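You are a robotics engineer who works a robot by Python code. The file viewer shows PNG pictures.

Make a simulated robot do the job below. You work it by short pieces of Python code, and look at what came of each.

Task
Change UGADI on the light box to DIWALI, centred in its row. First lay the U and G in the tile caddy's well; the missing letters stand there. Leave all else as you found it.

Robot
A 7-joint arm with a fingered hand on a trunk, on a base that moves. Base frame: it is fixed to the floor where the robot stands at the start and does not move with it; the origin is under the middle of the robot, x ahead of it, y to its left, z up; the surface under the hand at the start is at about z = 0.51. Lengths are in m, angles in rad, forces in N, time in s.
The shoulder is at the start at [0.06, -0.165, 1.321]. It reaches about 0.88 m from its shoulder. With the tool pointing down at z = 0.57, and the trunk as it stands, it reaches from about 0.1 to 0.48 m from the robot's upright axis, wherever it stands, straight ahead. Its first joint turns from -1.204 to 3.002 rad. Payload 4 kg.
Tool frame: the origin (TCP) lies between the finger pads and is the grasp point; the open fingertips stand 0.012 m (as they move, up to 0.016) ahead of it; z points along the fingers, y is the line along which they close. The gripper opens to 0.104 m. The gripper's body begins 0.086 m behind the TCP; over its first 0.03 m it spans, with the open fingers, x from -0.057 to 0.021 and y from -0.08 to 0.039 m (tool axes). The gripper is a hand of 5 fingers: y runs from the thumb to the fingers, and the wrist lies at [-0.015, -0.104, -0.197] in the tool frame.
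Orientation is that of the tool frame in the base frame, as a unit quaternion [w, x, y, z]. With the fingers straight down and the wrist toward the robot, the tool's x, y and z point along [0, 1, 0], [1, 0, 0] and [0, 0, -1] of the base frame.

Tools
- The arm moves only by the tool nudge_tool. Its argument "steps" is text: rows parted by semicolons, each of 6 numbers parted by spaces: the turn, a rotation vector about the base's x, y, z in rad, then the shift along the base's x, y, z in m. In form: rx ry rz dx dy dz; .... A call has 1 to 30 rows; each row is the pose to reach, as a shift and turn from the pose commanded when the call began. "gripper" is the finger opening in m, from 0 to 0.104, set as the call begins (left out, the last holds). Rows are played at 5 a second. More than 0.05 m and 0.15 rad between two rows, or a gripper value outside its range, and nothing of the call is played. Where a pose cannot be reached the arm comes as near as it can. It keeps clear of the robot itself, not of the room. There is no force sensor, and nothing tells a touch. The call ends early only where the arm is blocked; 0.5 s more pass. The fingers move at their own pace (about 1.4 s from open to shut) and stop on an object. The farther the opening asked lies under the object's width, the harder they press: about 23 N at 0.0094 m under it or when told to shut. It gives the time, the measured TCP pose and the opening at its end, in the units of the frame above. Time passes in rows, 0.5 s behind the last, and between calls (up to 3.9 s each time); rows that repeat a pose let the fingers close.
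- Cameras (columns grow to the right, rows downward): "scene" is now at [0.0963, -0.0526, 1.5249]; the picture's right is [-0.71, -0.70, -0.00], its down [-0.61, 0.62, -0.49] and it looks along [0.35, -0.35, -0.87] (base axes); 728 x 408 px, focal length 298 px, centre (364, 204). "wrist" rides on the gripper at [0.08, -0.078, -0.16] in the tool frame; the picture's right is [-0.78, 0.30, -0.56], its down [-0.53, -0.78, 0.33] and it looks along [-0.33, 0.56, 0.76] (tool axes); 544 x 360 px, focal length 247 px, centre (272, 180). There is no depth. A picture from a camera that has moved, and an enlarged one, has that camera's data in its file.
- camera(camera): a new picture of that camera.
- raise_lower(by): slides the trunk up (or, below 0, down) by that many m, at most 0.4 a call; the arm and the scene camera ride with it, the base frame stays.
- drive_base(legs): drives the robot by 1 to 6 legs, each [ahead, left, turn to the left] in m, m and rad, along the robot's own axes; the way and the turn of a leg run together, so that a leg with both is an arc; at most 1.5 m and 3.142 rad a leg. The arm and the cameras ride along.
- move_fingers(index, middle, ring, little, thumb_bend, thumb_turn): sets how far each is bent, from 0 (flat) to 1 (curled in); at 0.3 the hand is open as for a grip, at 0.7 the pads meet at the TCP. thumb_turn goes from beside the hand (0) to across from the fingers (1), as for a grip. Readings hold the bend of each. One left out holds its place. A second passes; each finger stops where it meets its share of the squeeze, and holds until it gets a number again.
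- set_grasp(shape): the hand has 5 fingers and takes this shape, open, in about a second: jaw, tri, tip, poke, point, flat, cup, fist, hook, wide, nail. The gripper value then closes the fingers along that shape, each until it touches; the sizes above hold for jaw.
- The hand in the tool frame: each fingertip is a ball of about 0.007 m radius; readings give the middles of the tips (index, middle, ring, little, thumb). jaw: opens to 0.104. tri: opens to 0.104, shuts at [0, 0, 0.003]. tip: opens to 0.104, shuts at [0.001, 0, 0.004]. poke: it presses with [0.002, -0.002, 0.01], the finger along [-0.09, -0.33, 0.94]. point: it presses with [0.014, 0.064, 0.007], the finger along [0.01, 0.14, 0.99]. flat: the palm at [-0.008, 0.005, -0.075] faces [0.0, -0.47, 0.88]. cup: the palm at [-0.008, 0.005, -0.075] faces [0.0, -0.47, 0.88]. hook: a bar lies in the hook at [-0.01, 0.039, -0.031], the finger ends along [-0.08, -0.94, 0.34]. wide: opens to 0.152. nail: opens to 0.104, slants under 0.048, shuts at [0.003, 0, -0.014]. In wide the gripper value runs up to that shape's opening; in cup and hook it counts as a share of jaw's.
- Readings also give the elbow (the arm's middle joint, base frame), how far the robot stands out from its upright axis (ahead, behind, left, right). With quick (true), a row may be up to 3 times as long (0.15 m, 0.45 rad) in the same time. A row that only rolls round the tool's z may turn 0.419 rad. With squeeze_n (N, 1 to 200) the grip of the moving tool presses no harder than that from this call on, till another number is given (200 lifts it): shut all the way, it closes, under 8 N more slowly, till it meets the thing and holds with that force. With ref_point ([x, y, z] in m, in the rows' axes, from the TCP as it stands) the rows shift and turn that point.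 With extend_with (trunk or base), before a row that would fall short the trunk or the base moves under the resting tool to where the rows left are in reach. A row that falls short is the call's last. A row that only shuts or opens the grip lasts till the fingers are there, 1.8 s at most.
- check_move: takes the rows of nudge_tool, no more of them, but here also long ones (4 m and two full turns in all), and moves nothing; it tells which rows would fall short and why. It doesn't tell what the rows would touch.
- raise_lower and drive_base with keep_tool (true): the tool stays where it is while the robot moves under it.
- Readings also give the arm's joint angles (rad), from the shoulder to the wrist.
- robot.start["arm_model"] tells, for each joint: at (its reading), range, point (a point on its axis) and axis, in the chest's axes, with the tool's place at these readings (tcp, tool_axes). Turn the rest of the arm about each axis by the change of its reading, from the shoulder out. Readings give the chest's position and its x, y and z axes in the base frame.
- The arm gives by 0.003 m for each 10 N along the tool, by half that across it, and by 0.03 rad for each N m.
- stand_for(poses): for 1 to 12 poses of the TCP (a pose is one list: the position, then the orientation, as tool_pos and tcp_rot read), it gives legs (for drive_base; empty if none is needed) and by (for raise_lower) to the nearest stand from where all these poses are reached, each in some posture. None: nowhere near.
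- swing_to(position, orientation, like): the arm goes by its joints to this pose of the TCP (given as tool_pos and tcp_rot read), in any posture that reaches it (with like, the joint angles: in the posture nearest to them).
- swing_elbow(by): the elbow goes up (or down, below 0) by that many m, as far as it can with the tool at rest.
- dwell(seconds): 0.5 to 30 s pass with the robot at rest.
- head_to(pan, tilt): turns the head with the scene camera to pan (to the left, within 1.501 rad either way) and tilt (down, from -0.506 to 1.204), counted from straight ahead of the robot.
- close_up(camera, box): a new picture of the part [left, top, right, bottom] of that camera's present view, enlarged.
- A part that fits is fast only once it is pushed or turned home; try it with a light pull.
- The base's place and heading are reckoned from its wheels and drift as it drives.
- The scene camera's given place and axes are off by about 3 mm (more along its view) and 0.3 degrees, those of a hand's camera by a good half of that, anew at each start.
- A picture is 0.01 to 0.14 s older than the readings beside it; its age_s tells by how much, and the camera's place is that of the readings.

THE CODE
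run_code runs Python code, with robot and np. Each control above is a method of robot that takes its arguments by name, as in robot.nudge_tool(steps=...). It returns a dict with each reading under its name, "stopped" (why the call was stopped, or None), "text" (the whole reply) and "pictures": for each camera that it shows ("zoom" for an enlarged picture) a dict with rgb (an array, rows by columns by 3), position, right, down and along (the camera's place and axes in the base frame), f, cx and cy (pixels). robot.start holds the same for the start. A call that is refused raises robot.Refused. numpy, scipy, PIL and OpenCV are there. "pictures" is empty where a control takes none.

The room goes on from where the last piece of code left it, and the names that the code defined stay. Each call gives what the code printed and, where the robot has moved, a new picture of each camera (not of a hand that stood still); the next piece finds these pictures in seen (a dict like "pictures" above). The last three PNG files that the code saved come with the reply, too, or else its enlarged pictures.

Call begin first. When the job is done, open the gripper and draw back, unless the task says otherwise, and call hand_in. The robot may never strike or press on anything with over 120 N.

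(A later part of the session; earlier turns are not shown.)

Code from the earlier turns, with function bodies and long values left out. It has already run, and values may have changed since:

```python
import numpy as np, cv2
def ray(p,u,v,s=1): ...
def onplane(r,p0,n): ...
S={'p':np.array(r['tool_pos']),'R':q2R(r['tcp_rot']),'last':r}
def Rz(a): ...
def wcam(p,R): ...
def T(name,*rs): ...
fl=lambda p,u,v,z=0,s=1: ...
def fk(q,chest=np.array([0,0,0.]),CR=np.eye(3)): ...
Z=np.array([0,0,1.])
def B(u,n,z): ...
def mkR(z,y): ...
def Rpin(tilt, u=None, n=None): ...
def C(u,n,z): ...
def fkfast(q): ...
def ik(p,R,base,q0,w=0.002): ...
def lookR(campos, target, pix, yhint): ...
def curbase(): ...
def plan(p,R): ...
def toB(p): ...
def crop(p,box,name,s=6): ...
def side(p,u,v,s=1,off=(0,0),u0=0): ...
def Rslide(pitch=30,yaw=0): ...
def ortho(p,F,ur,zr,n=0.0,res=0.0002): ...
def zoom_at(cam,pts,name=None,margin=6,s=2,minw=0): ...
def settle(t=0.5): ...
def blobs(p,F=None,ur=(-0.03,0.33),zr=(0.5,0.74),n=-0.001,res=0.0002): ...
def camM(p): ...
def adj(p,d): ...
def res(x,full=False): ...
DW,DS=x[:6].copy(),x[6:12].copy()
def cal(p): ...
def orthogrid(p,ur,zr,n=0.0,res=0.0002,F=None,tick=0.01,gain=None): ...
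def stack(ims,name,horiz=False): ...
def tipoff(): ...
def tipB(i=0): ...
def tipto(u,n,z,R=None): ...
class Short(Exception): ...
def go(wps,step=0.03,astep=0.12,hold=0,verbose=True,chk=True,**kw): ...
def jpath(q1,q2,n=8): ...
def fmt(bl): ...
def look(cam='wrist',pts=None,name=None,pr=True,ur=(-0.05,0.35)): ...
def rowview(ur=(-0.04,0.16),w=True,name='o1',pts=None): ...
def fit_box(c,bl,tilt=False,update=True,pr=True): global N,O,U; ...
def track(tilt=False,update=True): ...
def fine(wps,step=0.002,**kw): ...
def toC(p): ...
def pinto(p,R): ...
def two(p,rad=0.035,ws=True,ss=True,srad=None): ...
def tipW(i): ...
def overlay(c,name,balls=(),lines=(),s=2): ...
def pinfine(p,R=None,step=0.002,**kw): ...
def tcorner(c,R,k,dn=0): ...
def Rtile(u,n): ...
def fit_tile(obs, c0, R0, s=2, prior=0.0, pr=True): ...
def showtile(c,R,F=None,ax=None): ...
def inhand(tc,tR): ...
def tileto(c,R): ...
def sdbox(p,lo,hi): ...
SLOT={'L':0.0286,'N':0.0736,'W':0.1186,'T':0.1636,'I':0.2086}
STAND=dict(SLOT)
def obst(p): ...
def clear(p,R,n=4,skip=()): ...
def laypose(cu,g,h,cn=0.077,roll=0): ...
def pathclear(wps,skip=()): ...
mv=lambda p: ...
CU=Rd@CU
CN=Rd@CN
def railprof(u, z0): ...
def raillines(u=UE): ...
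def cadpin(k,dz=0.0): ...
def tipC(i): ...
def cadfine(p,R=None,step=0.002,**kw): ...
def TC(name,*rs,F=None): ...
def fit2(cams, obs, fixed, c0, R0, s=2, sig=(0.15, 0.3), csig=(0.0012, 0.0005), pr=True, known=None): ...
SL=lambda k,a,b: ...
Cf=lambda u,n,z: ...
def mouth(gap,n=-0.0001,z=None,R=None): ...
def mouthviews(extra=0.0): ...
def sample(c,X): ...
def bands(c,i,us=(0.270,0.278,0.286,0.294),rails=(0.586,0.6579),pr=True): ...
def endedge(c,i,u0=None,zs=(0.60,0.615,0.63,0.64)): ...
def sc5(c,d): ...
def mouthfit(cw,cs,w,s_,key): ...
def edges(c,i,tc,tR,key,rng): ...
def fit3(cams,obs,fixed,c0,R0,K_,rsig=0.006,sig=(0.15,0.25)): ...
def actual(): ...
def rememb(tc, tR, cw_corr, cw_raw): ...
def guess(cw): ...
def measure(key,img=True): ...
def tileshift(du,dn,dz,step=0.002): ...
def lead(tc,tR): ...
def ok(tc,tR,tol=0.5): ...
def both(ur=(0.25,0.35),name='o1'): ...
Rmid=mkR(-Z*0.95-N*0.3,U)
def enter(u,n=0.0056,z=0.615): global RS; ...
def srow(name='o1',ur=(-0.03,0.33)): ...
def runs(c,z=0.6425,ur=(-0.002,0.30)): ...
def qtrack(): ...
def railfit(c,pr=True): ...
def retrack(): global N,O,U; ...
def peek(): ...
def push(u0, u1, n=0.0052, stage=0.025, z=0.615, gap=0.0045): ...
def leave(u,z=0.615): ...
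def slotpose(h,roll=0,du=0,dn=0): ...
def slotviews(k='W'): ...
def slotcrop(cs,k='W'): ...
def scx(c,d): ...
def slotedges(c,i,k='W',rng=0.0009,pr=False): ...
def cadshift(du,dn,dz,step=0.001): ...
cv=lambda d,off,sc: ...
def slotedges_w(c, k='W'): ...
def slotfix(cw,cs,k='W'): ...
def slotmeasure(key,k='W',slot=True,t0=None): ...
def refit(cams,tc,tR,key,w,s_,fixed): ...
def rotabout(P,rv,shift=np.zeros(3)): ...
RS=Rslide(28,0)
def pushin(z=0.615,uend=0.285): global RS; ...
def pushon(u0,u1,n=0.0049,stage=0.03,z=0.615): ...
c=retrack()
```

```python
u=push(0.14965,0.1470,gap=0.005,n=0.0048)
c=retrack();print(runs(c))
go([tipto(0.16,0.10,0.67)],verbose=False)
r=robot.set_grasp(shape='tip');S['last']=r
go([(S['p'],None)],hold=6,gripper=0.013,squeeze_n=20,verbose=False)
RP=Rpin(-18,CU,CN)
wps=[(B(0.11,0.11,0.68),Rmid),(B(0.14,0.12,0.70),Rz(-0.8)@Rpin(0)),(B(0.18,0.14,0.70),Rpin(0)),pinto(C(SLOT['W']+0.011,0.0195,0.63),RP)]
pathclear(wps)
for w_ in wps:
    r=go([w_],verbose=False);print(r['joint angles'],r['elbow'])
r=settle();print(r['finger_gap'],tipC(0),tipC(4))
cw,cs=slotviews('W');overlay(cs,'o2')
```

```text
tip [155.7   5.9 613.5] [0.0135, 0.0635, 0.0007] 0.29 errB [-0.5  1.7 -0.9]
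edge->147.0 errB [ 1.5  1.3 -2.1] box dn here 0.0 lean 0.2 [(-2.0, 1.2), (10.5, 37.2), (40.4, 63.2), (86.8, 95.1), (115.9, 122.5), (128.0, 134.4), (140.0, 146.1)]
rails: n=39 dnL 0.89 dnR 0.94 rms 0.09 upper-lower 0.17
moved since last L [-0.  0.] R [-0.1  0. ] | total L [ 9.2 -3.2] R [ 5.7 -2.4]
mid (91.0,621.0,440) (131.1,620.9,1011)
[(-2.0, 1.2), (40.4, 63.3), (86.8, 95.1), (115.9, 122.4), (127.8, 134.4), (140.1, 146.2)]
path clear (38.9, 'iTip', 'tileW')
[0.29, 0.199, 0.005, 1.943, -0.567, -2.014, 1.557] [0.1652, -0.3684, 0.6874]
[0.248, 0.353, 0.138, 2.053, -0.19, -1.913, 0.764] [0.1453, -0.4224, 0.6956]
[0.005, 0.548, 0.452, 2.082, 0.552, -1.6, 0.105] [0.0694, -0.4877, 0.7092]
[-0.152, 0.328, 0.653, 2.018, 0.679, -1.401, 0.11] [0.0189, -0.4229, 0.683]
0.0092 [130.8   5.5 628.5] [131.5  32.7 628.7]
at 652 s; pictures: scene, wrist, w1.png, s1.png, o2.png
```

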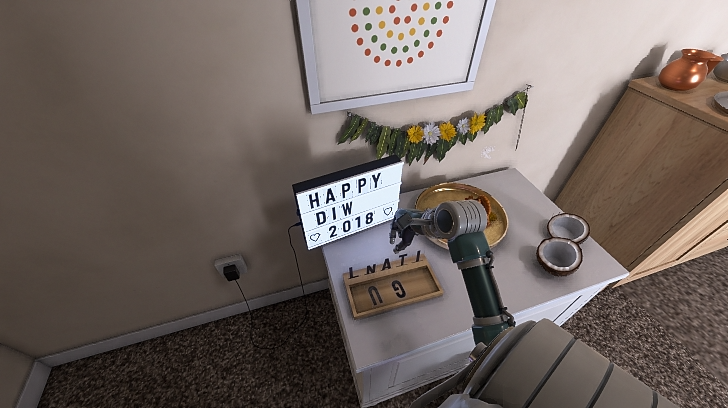

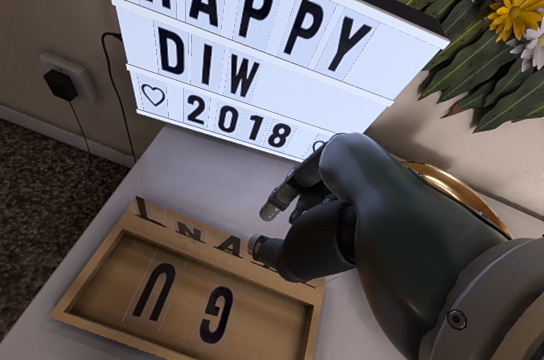

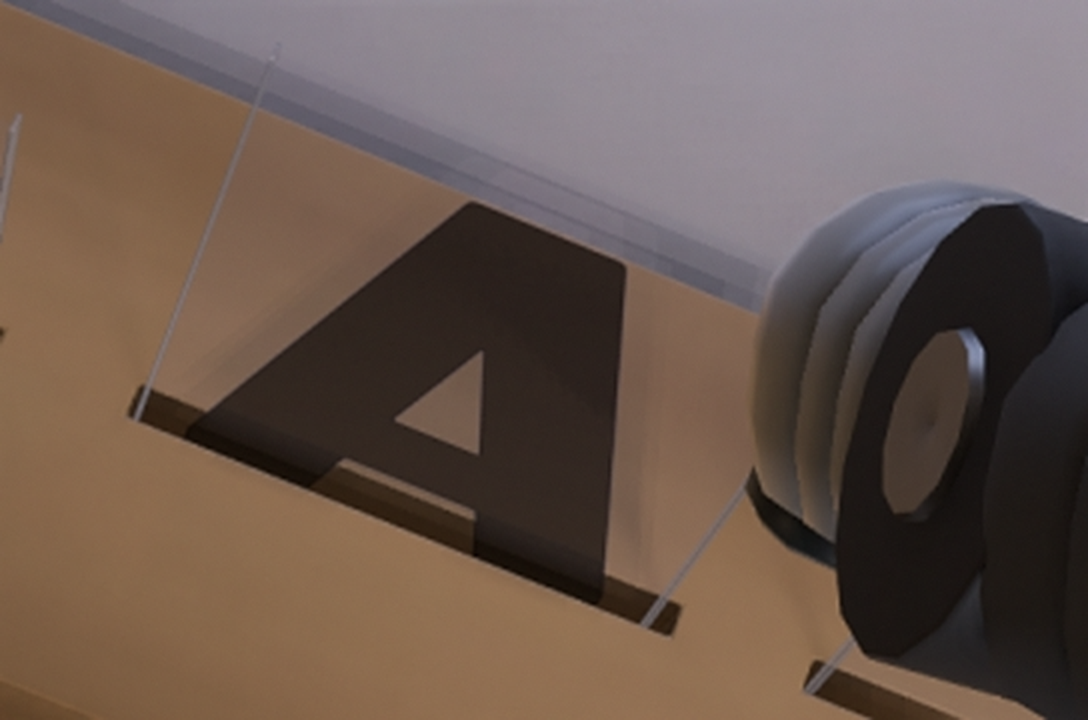

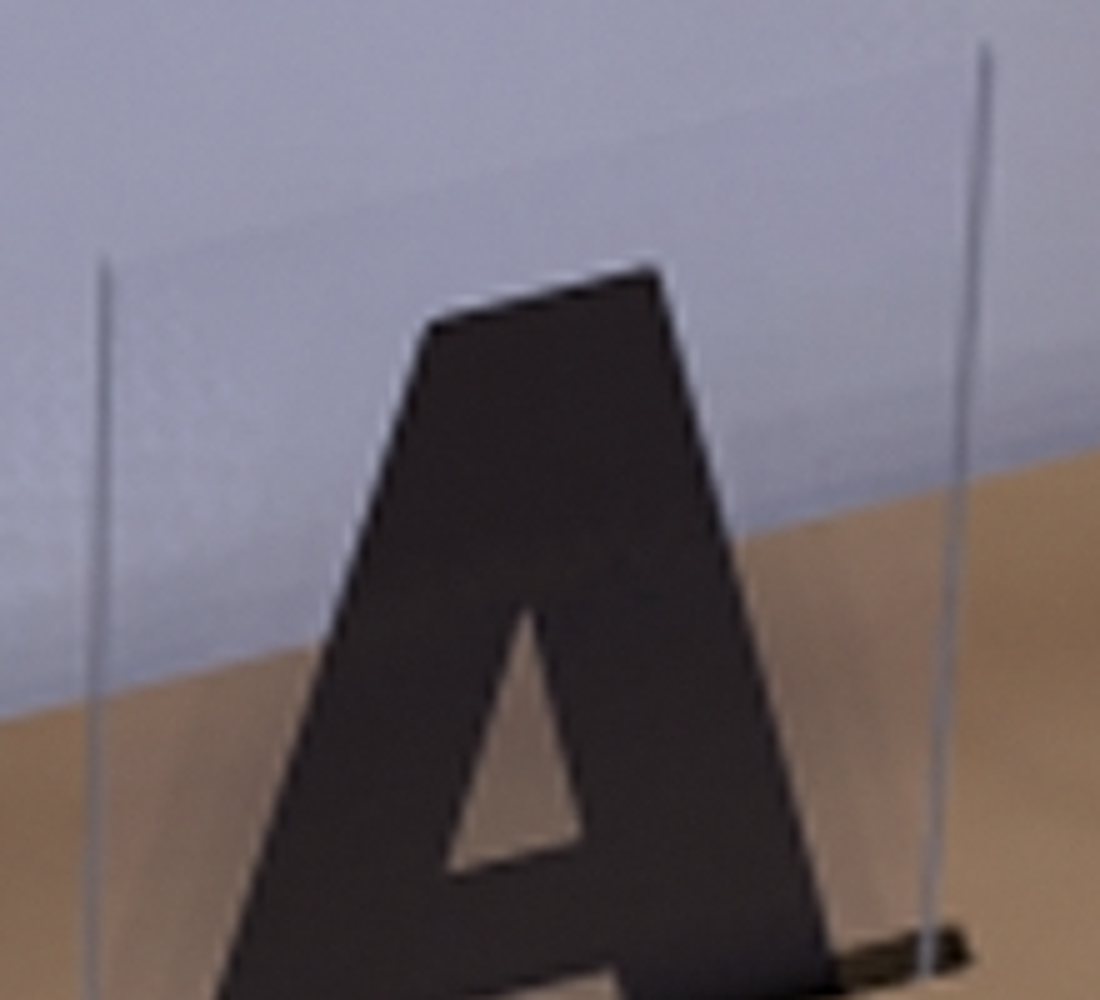

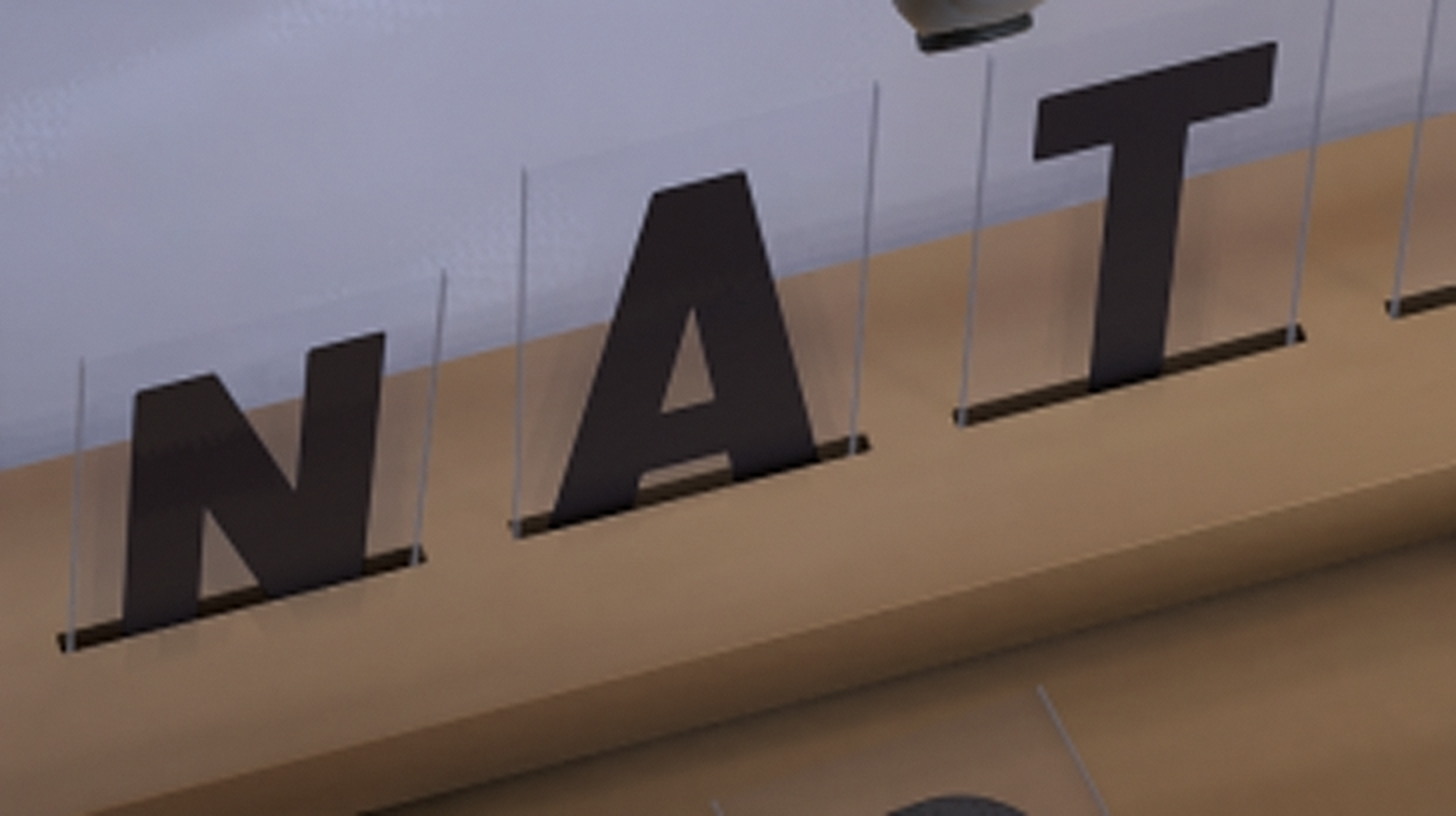

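```python
for k,px in (('TL',(523,168)),('TR',(876,83))):
    X=onplane(ray(cs,*px,2),C(0,0,0.5815),Z);print(k,(toC(X)*1000).round(1))
k='W'
go([pinto(C(SLOT[k]+0.011,0.0170,0.597),RP)],step=0.008,verbose=False);settle()
cadfine(C(SLOT[k]+0.011,0.0170,0.573),RP)
cw,cs=slotviews(k)
```

```text
TL [101.1  14.7 581.5]
TR [135.5  14.6 581.5]
idx [129.7   3.2 569.8] thumb [130.4  30.4 570.1] gap 0.0092 errC [ 0.3  0.2 -2.2]
at 657 s; pictures: scene, wrist, w1.png, s1.png
```

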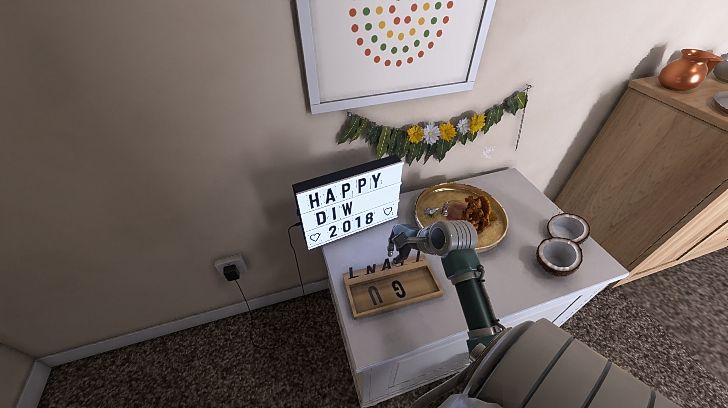

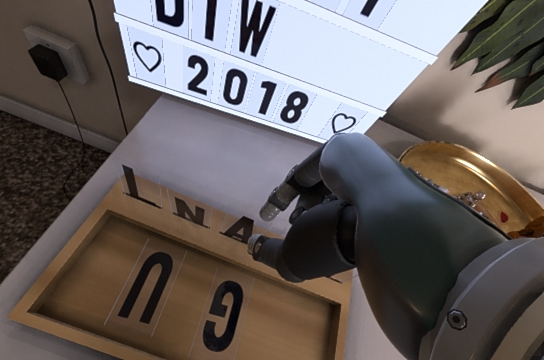

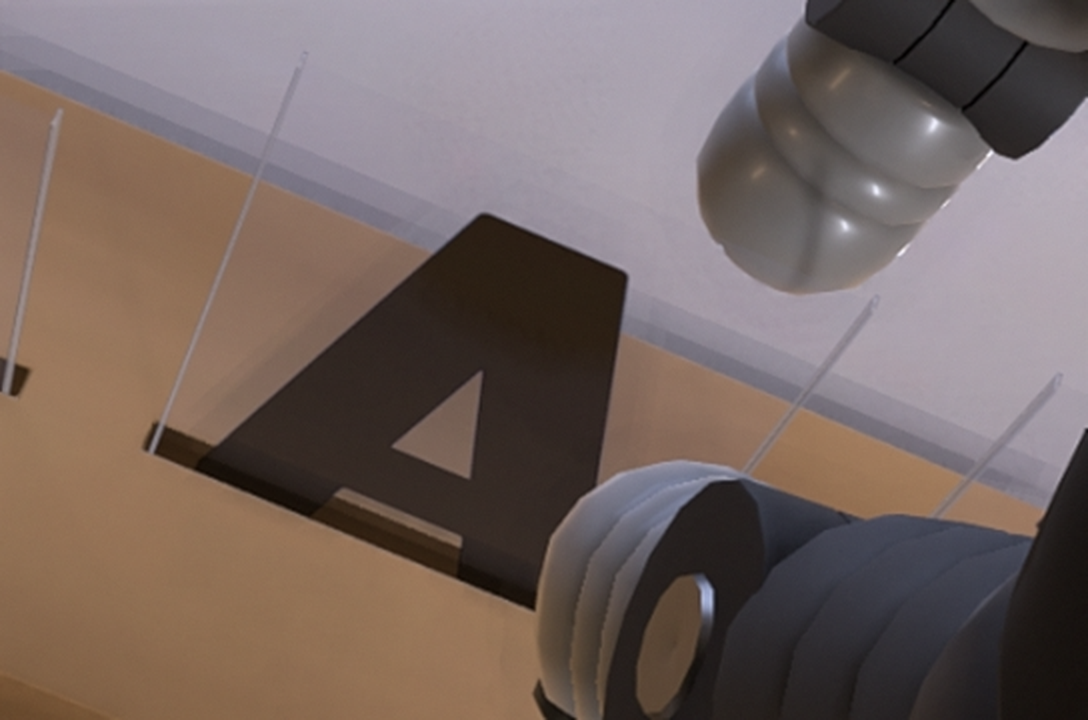

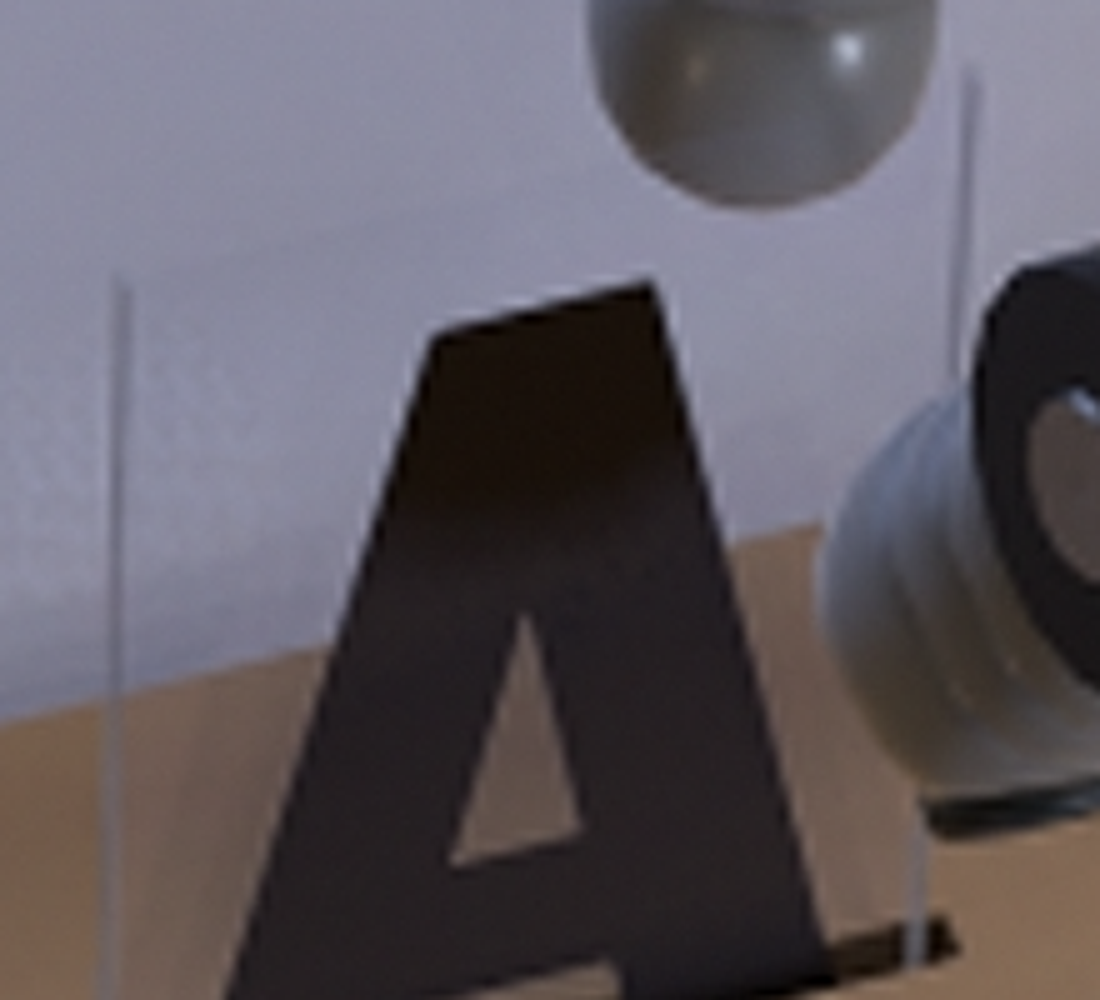

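```python
cadfine(C(SLOT[k]+0.011,0.0175,0.5735),RP)
r=go([(S['p'],None)],hold=6,gripper=0,squeeze_n=6,verbose=False);r=settle();print(r['finger_gap'],tipC(0),tipC(4))
go([(S['p']+0.020*Z,None)],step=0.002,verbose=False);go([(S['p']+0.008*Z,None)],step=0.004,verbose=False);r=settle(0.8);print(r['finger_gap'],tipC(0),tipC(4))
STAND.pop('W',None)
pts=[C(SLOT[k]+u,0.019,z) for u in (-0.022,0.022) for z in (0.522,0.615)]
cw=adj(zoom_at('wrist',pts,'w1',margin=4),DW);cs=adj(zoom_at('scene',pts,'s1'),DS)
```

```text
idx [129.9   3.5 570.2] thumb [130.6  30.7 570.5] gap 0.0092 errC [ 0.5  0.  -2.3]
0.0004 [128.9  10.6 570.3] [130.1  21.5 571.9]
0.0004 [128.6  10.8 599.5] [131.   22.  601.2]
at 665 s; pictures: scene, wrist, w1.png, s1.png
```

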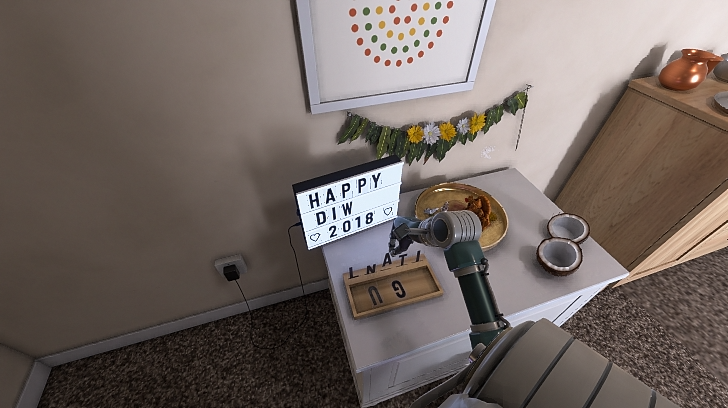

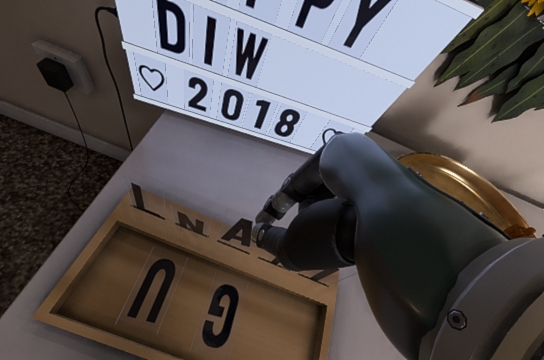

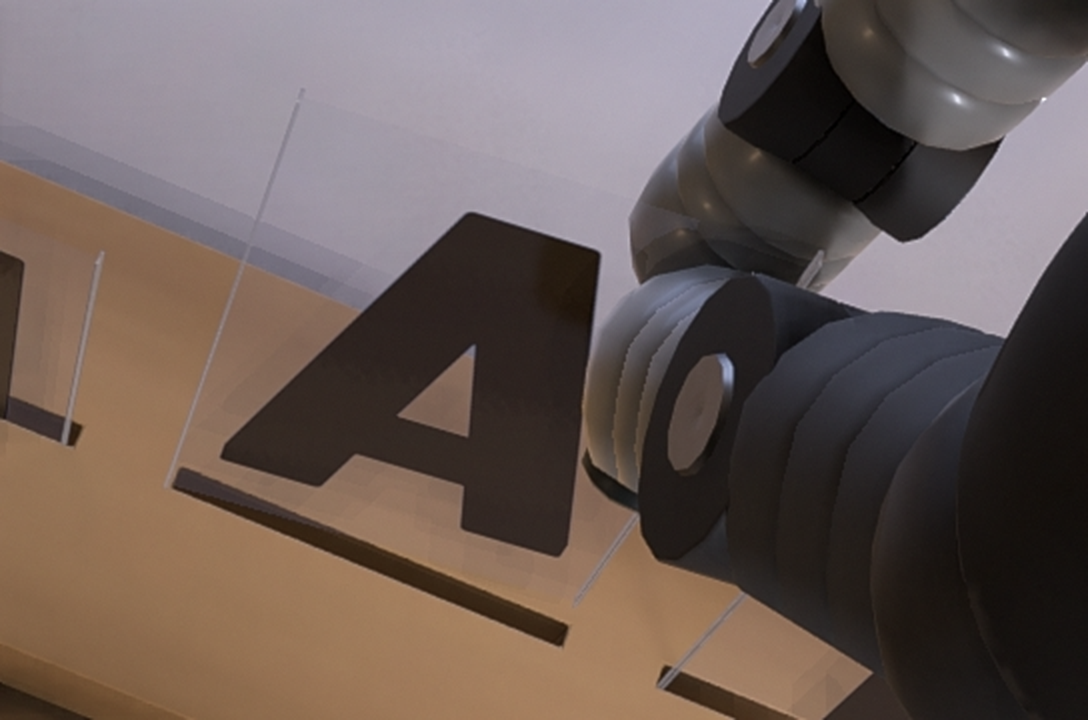

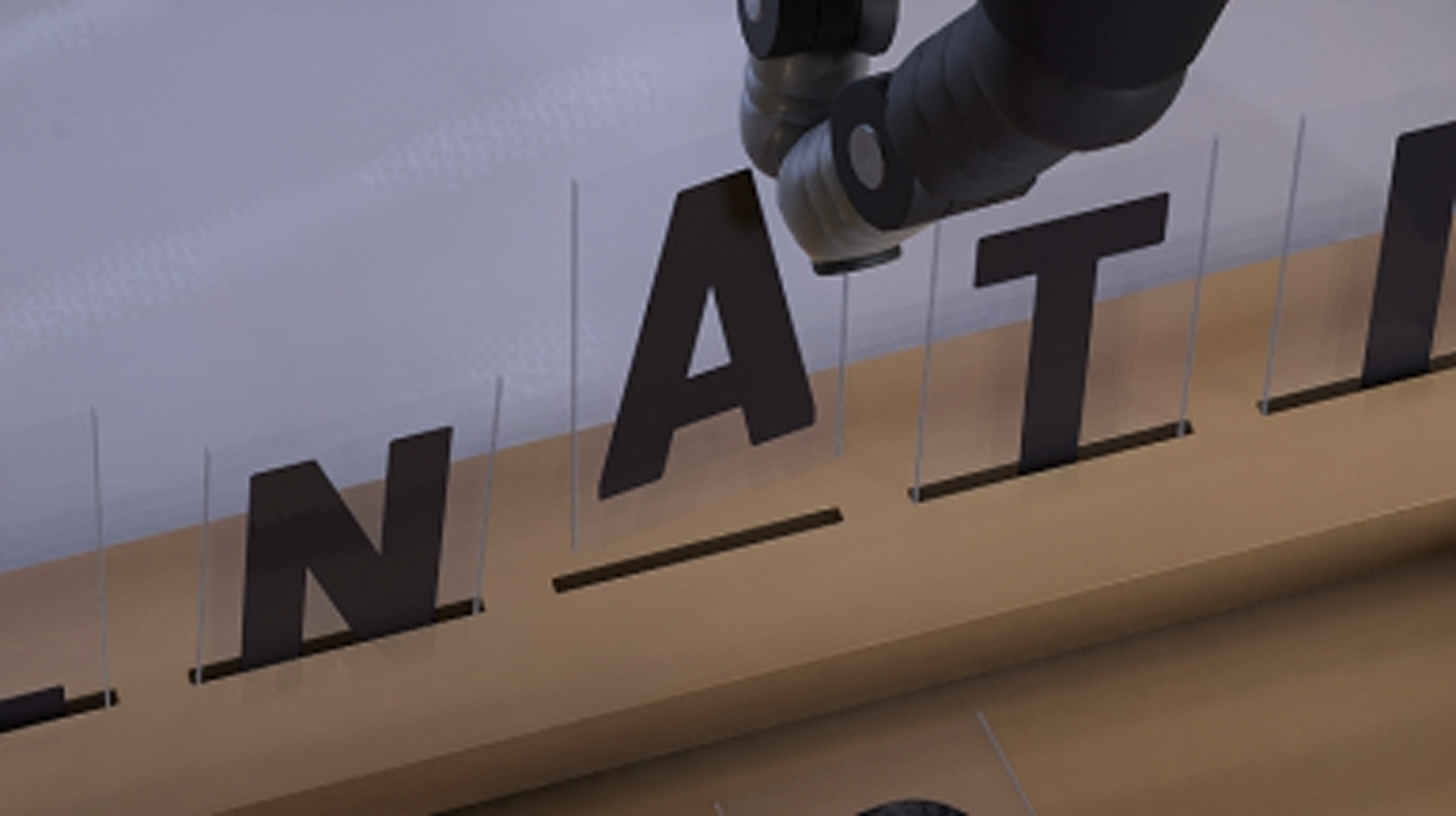

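```python
w={'TL':(302,91),'TR':(821,253),'BL':(170,487),'BR':(577,605),'a':(467,212),'b':(601,252),'c':(564,557),'d':(461,528),'e':(320,487),'f':(219,456)}
s_={'TL':(574,180),'BL':(573,549),'BR':(838,455),'a':(678,192),'b':(751,168),'c':(815,422),'d':(753,446),'e':(661,477),'f':(598,499)}
fixed=[(0,SL(k,*j),v) for j,v in {(-1,-1):(180,466),(-1,1):(172,487),(1,-1):(569,625),(1,1):(563,646)}.items()]+[(1,SL(k,*j),v) for j,v in {(-1,-1):(551,579),(-1,1):(557,593),(1,-1):(838,507),(1,1):(844,519)}.items()]
tc,tR,cc,K_=fit2([cw,cs],[(0,j,v) for j,v in w.items()]+[(1,j,v) for j,v in s_.items()],fixed,C(SLOT[k],0.018,0.577),Rtile(CU,CN))
showtile(tc,tR,toC,(CU,CN));print({a:np.round(np.array(b)*1000,1) for a,b in K_.items()})
inhand(tc,tR);rememb(tc,tR,cc[0],None)
for g in (0.04,0.012,-0.021):
    wp=mouth(g);print(g,clear(*wp));plan(*wp)
```

```text
chi [-0.3  0.3  0.2  0.1 -0.5 -0.9  0.5 -0.5  0.4 -0.2  0.1  0.1 -0.3  0.1
  0.1  0.3 -0.1 -0.  -0.1  0.2 -0.1 -0.5  0.8  0.8  0.7  0.7 -0.5  0.6
 -0.3 -0.   0.5 -0.3 -0.5 -0.2  0.3 -0.  -0.  -0.2  1.1 -0.3  0.  -0.
  0.   0.2 -1.1  0.7  0.4 -0.7  0.1 -0.7 -0.5  0.  -0.7  0.7]
cam corr [ 0.4  1.3  0.1 -1.8  0.4  2.7 -0.   0.1  0.  -0.1 -0.   0. ] sd mm [0.22 0.2  0.56] deg [0.17 0.17 0.27]
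  TL [ 99.7  18.7 609.6]  TR [133.8  15.1 609.8]  BR [135.   21.1 543.4]  BL [100.9  24.7 543.2]
  rot about u,n,z deg [-5.21  0.71  6.07]
{'TL': array([-17.2,  33.3]), 'TR': array([17.2, 33.3]), 'BR': array([ 17.2, -33.3]), 'BL': array([-17.2, -33.3]), 'a': array([-4.6, 24.8]), 'b': array([ 4.5, 24.9]), 'c': array([ 13.9, -25. ]), 'd': array([  5.5, -25.2]), 'e': array([ -6. , -25.2]), 'f': array([-14.2, -25. ])}
in hand [ 0.0049 -0.0034  0.0311] 
 [[-0.9433  0.0717  0.324 ]
 [ 0.1062  0.9903  0.09  ]
 [-0.3144  0.1193 -0.9418]]
0.04 [(50.1, 'mMCP', 'wall'), (51.7, 'lMCP', 'wall'), (53.2, 'iMCP', 'wall'), (54.5, 'iPIP', 'wall')]
ik [ 0.52  0.75  0.59  0.83  0.87 -1.21 -0.52] 0.0001 elb [ 0.186 -0.539  0.8  ] wr [ 0.389 -0.786  0.82 ]
0.012 [(33.6, 'iTip', 'box'), (34.9, 'tTip', 'box'), (36.7, 'tIP', 'box'), (38.0, 'iDIP', 'box')]
ik [ 0.45  0.7   0.58  0.97  0.86 -1.22 -0.42] 0.0001 elb [ 0.178 -0.527  0.781] wr [ 0.395 -0.759  0.82 ]
-0.021 [(0.6, 'iTip', 'box'), (2.6, 'tTip', 'box'), (5.0, 'iDIP', 'box'), (10.7, 'iPIP', 'box')]
ik [ 0.4   0.65  0.56  1.11  0.83 -1.23 -0.33] 0.0 elb [ 0.171 -0.513  0.764] wr [ 0.402 -0.727  0.82 ]
at 665 s; pictures: none, as the robot has not moved
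```

```python
wps=[(S['p']+0.055*Z,S['R']),mouth(0.04,0.06,0.645),mouth(0.035,0,0.625)];pathclear(wps)
for w_ in wps:
    r=go([w_],step=0.015,astep=0.06,verbose=False);print(r['joint angles'],r['elbow'])
settle();c=retrack()
go([mouth(0.012)],step=0.004,verbose=False);r=settle(0.8);print(r['finger_gap'],tipB(0),tipB(4))
tc,tR=measure('A')
```

```text
path clear (32.4, 'tTip', 'tileT')
[-0.133, 0.372, 0.654, 2.059, 0.695, -1.464, 0.164] [0.0274, -0.4378, 0.6859]
[0.204, 0.757, 0.698, 1.216, 0.993, -1.314, -0.342] [0.1131, -0.543, 0.7673]
[0.449, 0.777, 0.52, 0.922, 0.949, -1.197, -0.435] [0.1672, -0.5459, 0.7929]
rails: n=43 dnL 0.79 dnR 0.92 rms 0.10 upper-lower 0.18
moved since last L [ 0.2 -0. ] R [0.1 0. ] | total L [ 9.3 -3.2] R [ 5.8 -2.4]
mid (53.5,620.8,985) (91.1,620.8,438) (131.2,620.8,1011)
0.0004 [341.8937  -4.9511 644.0813] [343.0681   6.5477 644.7789]
  nobs 14 14 22 chi rms 0.83 max 2.7
  nobs 14 14 22 chi rms 0.80 max 2.4
  TL [313.6   0.5 656.2]  TR [347.9   0.7 656.1]  BR [347.7   0.6 589.4]  BL [313.4   0.4 589.5]
  rot about u,n,z deg [ 0.12 -0.2  -0.3 ]
at 674 s; pictures: scene, wrist, w1.png, s1.png, o1.png
```

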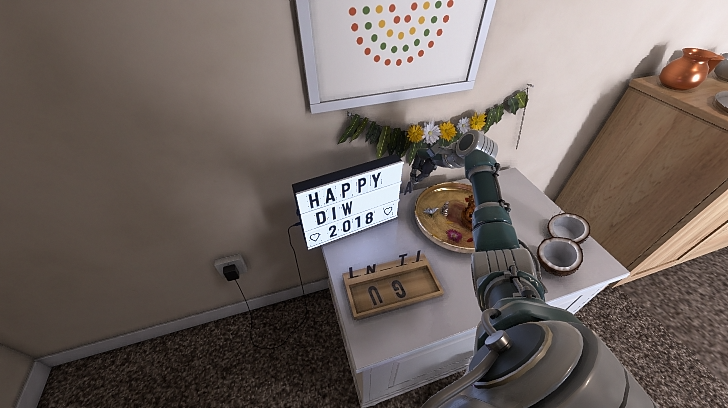

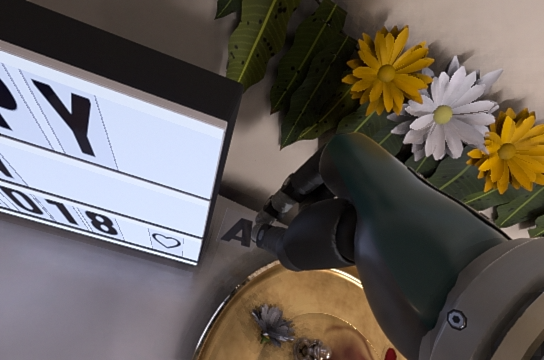

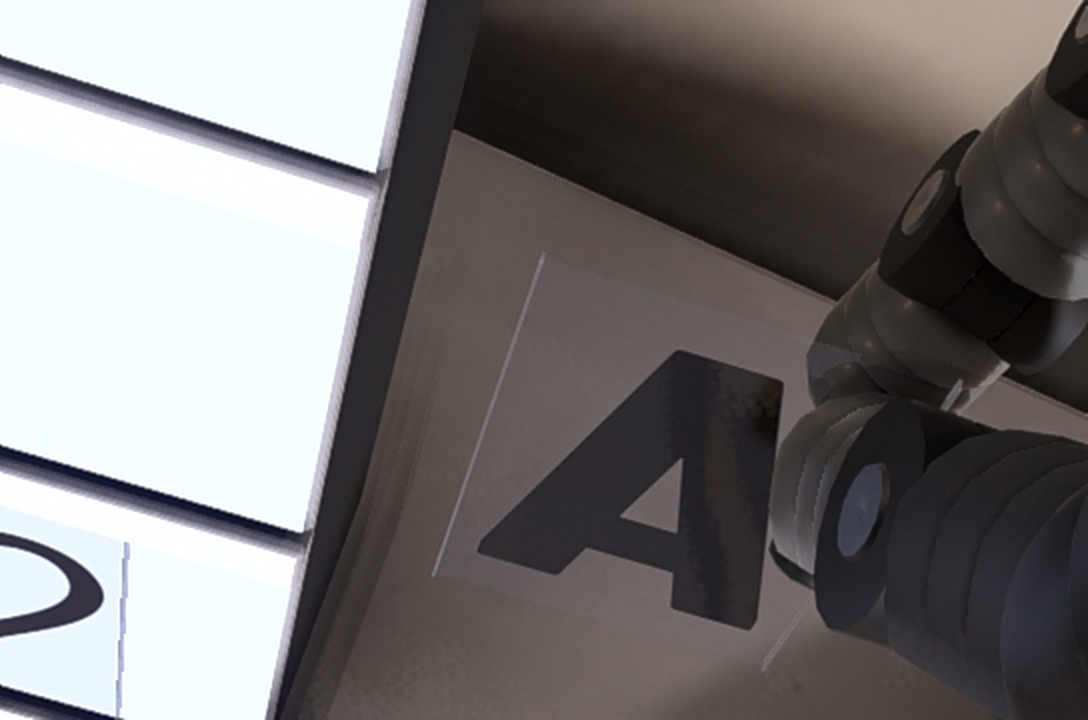

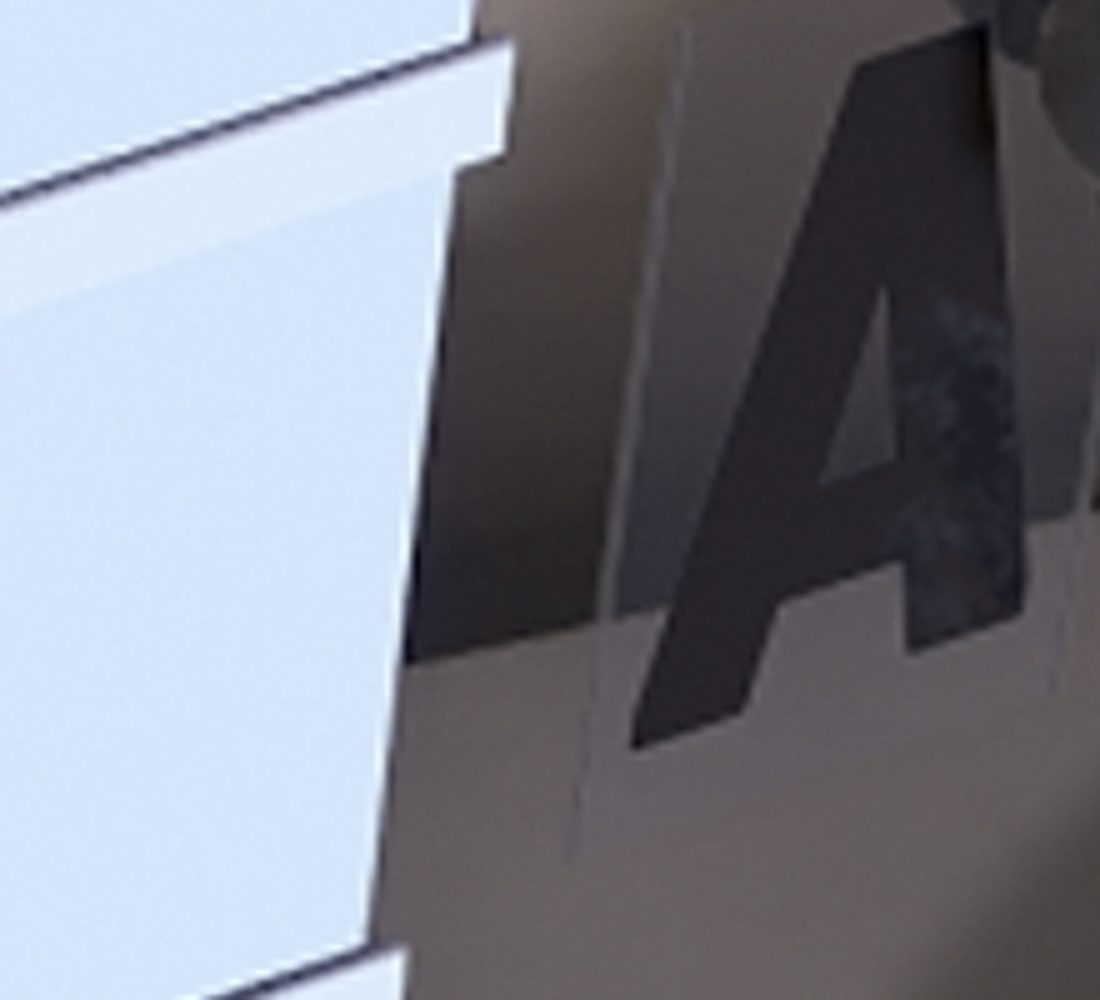

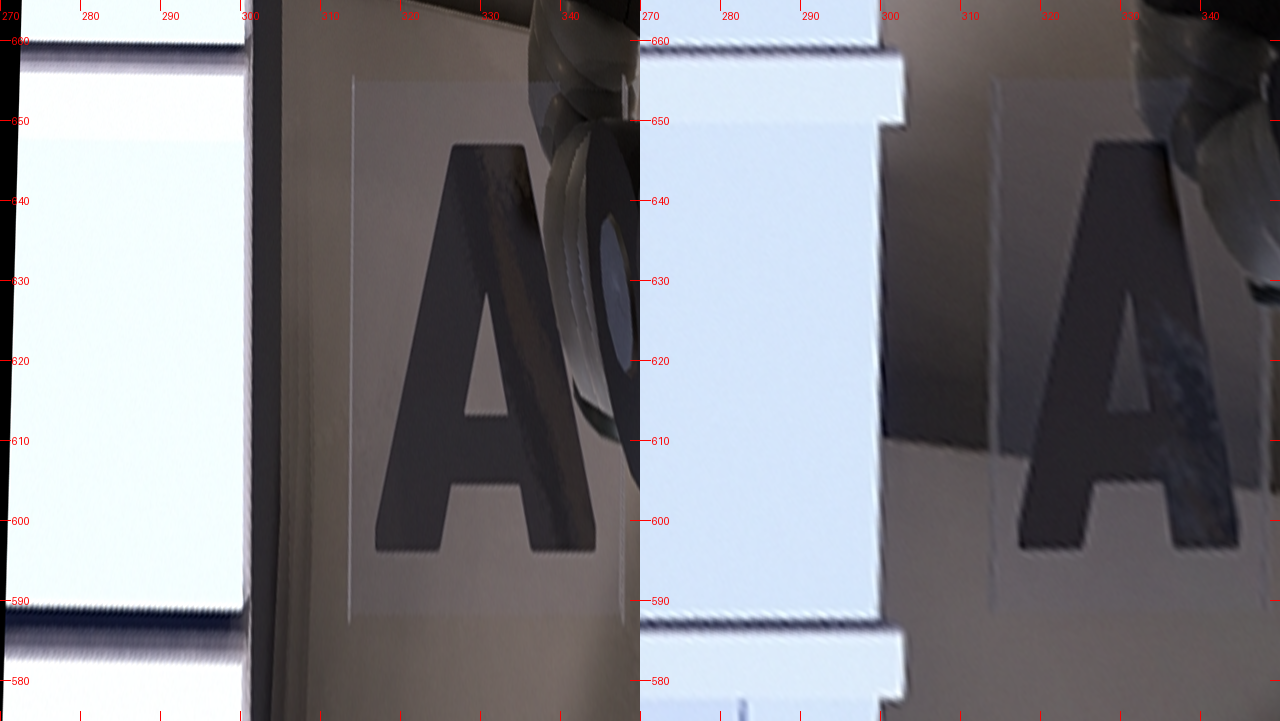

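```python
rememb(tc,tR,S['ccams'][0],None)
tileshift(-0.009,-0.0005,-0.0024)
tc,tR=measure('A',img=False);rememb(tc,tR,S['ccams'][0],None)
for it in range(4):
    a,b=lead(tc,tR)
    if ok(tc,tR): print('OK');break
    tileshift(-0.0002,-(a[1]+b[1])/2000*0.9,(587.05-b[2])/1000*0.9,step=0.001)
    tc,tR=measure('A',img=False);rememb(tc,tR,S['ccams'][0],None)
stack([orthogrid(c_,(0.27,0.35),(0.575,0.665),0,0.000125) for c_ in S['ccams']],'o1',True)
```

```text
errB [ 0.8  0.3 -1.4]
  nobs 14 14 22 chi rms 0.89 max 3.0
  nobs 13 14 22 chi rms 0.86 max 2.6
  TL [304.9  -1.2 652.8]  TR [339.2  -1.1 652.7]  BR [339.1  -1.1 586. ]  BL [304.8  -1.3 586.1]
  rot about u,n,z deg [ 0.02 -0.15 -0.26]
errB [-0.1 -1.1 -0.8]
  nobs 14 14 22 chi rms 0.89 max 2.8
  nobs 13 14 22 chi rms 0.89 max 2.9
  TL [303.9  -0.7 654.1]  TR [338.2  -0.5 654. ]  BR [337.9  -0.5 587.3]  BL [303.6  -0.7 587.4]
  rot about u,n,z deg [-0.01 -0.26 -0.27]
errB [-0.2 -1.4  0.4]
  nobs 14 14 22 chi rms 0.98 max 2.9
  nobs 14 14 22 chi rms 1.01 max 3.9
  TL [303.3  -0.  653.8]  TR [337.6   1.1 653.6]  BR [337.2   0.8 586.9]  BL [302.9  -0.3 587.1]
  rot about u,n,z deg [ 0.19 -0.34 -1.84]
OK
at 678 s; pictures: scene, wrist, w1.png, s1.png, o1.png
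```

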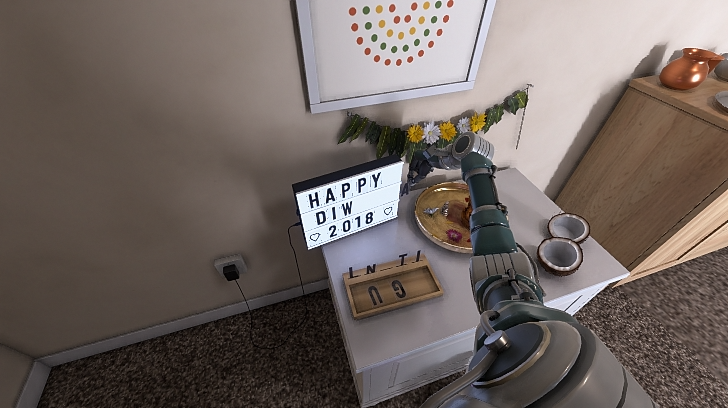

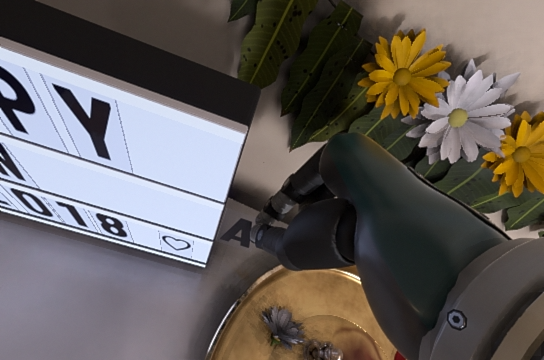

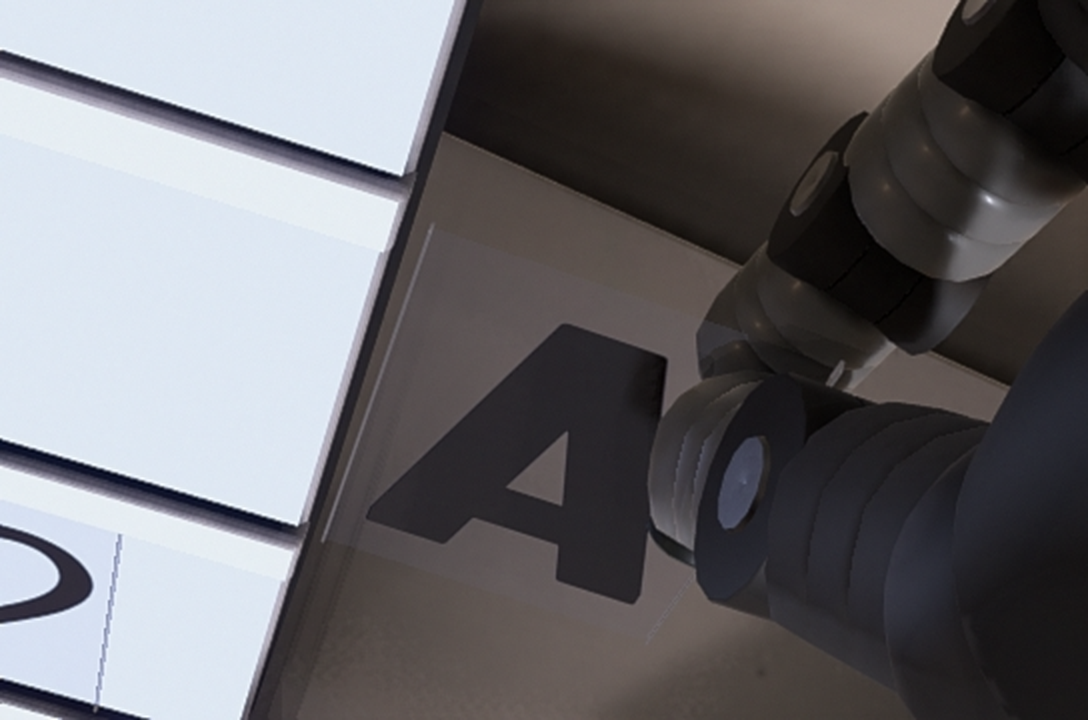

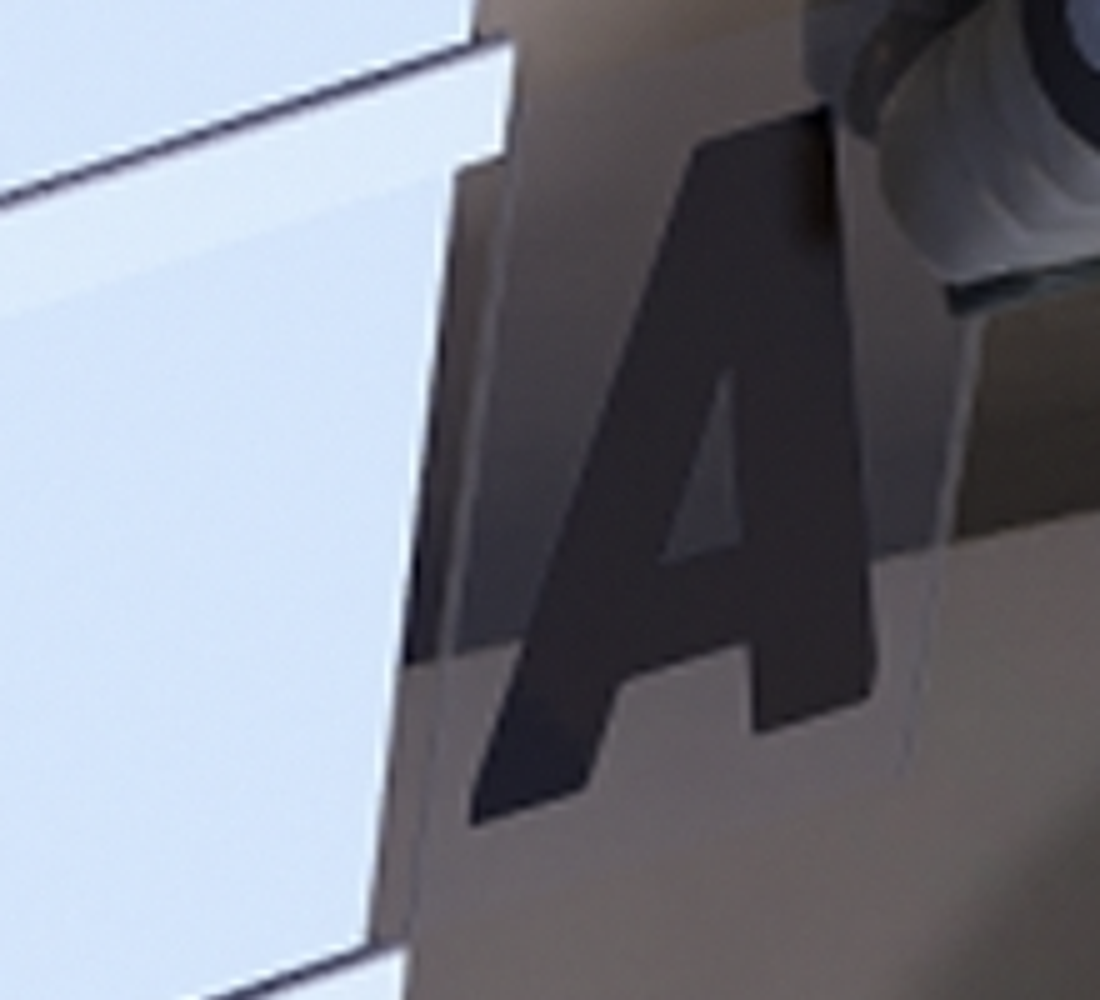

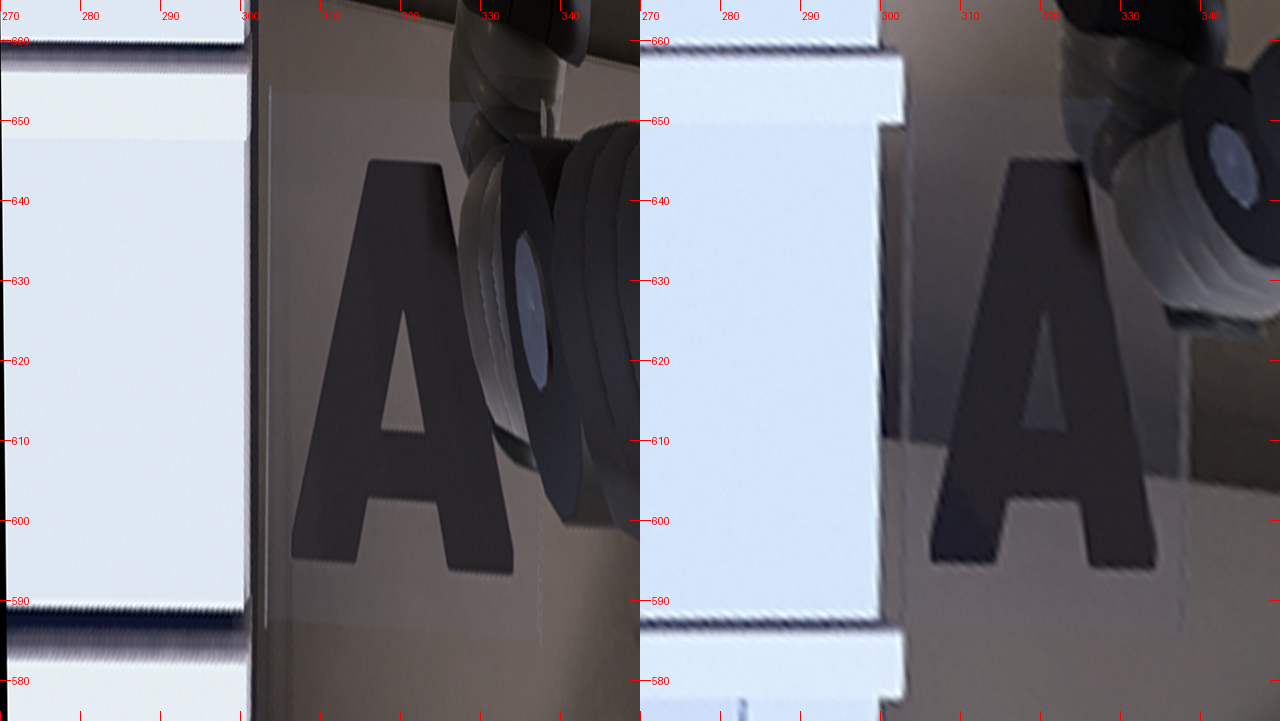

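```python
tileshift(-0.0045,0,0,step=0.001)
cw,cs=mouthviews()
stack([orthogrid(c_,(0.27,0.35),(0.575,0.665),0,0.000125) for c_ in (cw,cs)],'o1',True);print(tipB(0),tipB(4))
```

```text
errB [ 1.   0.6 -1. ]
[330.8923  -3.4793 642.8254] [329.4199   7.3963 643.0797]
at 680 s; pictures: scene, wrist, w1.png, s1.png, o1.png
```

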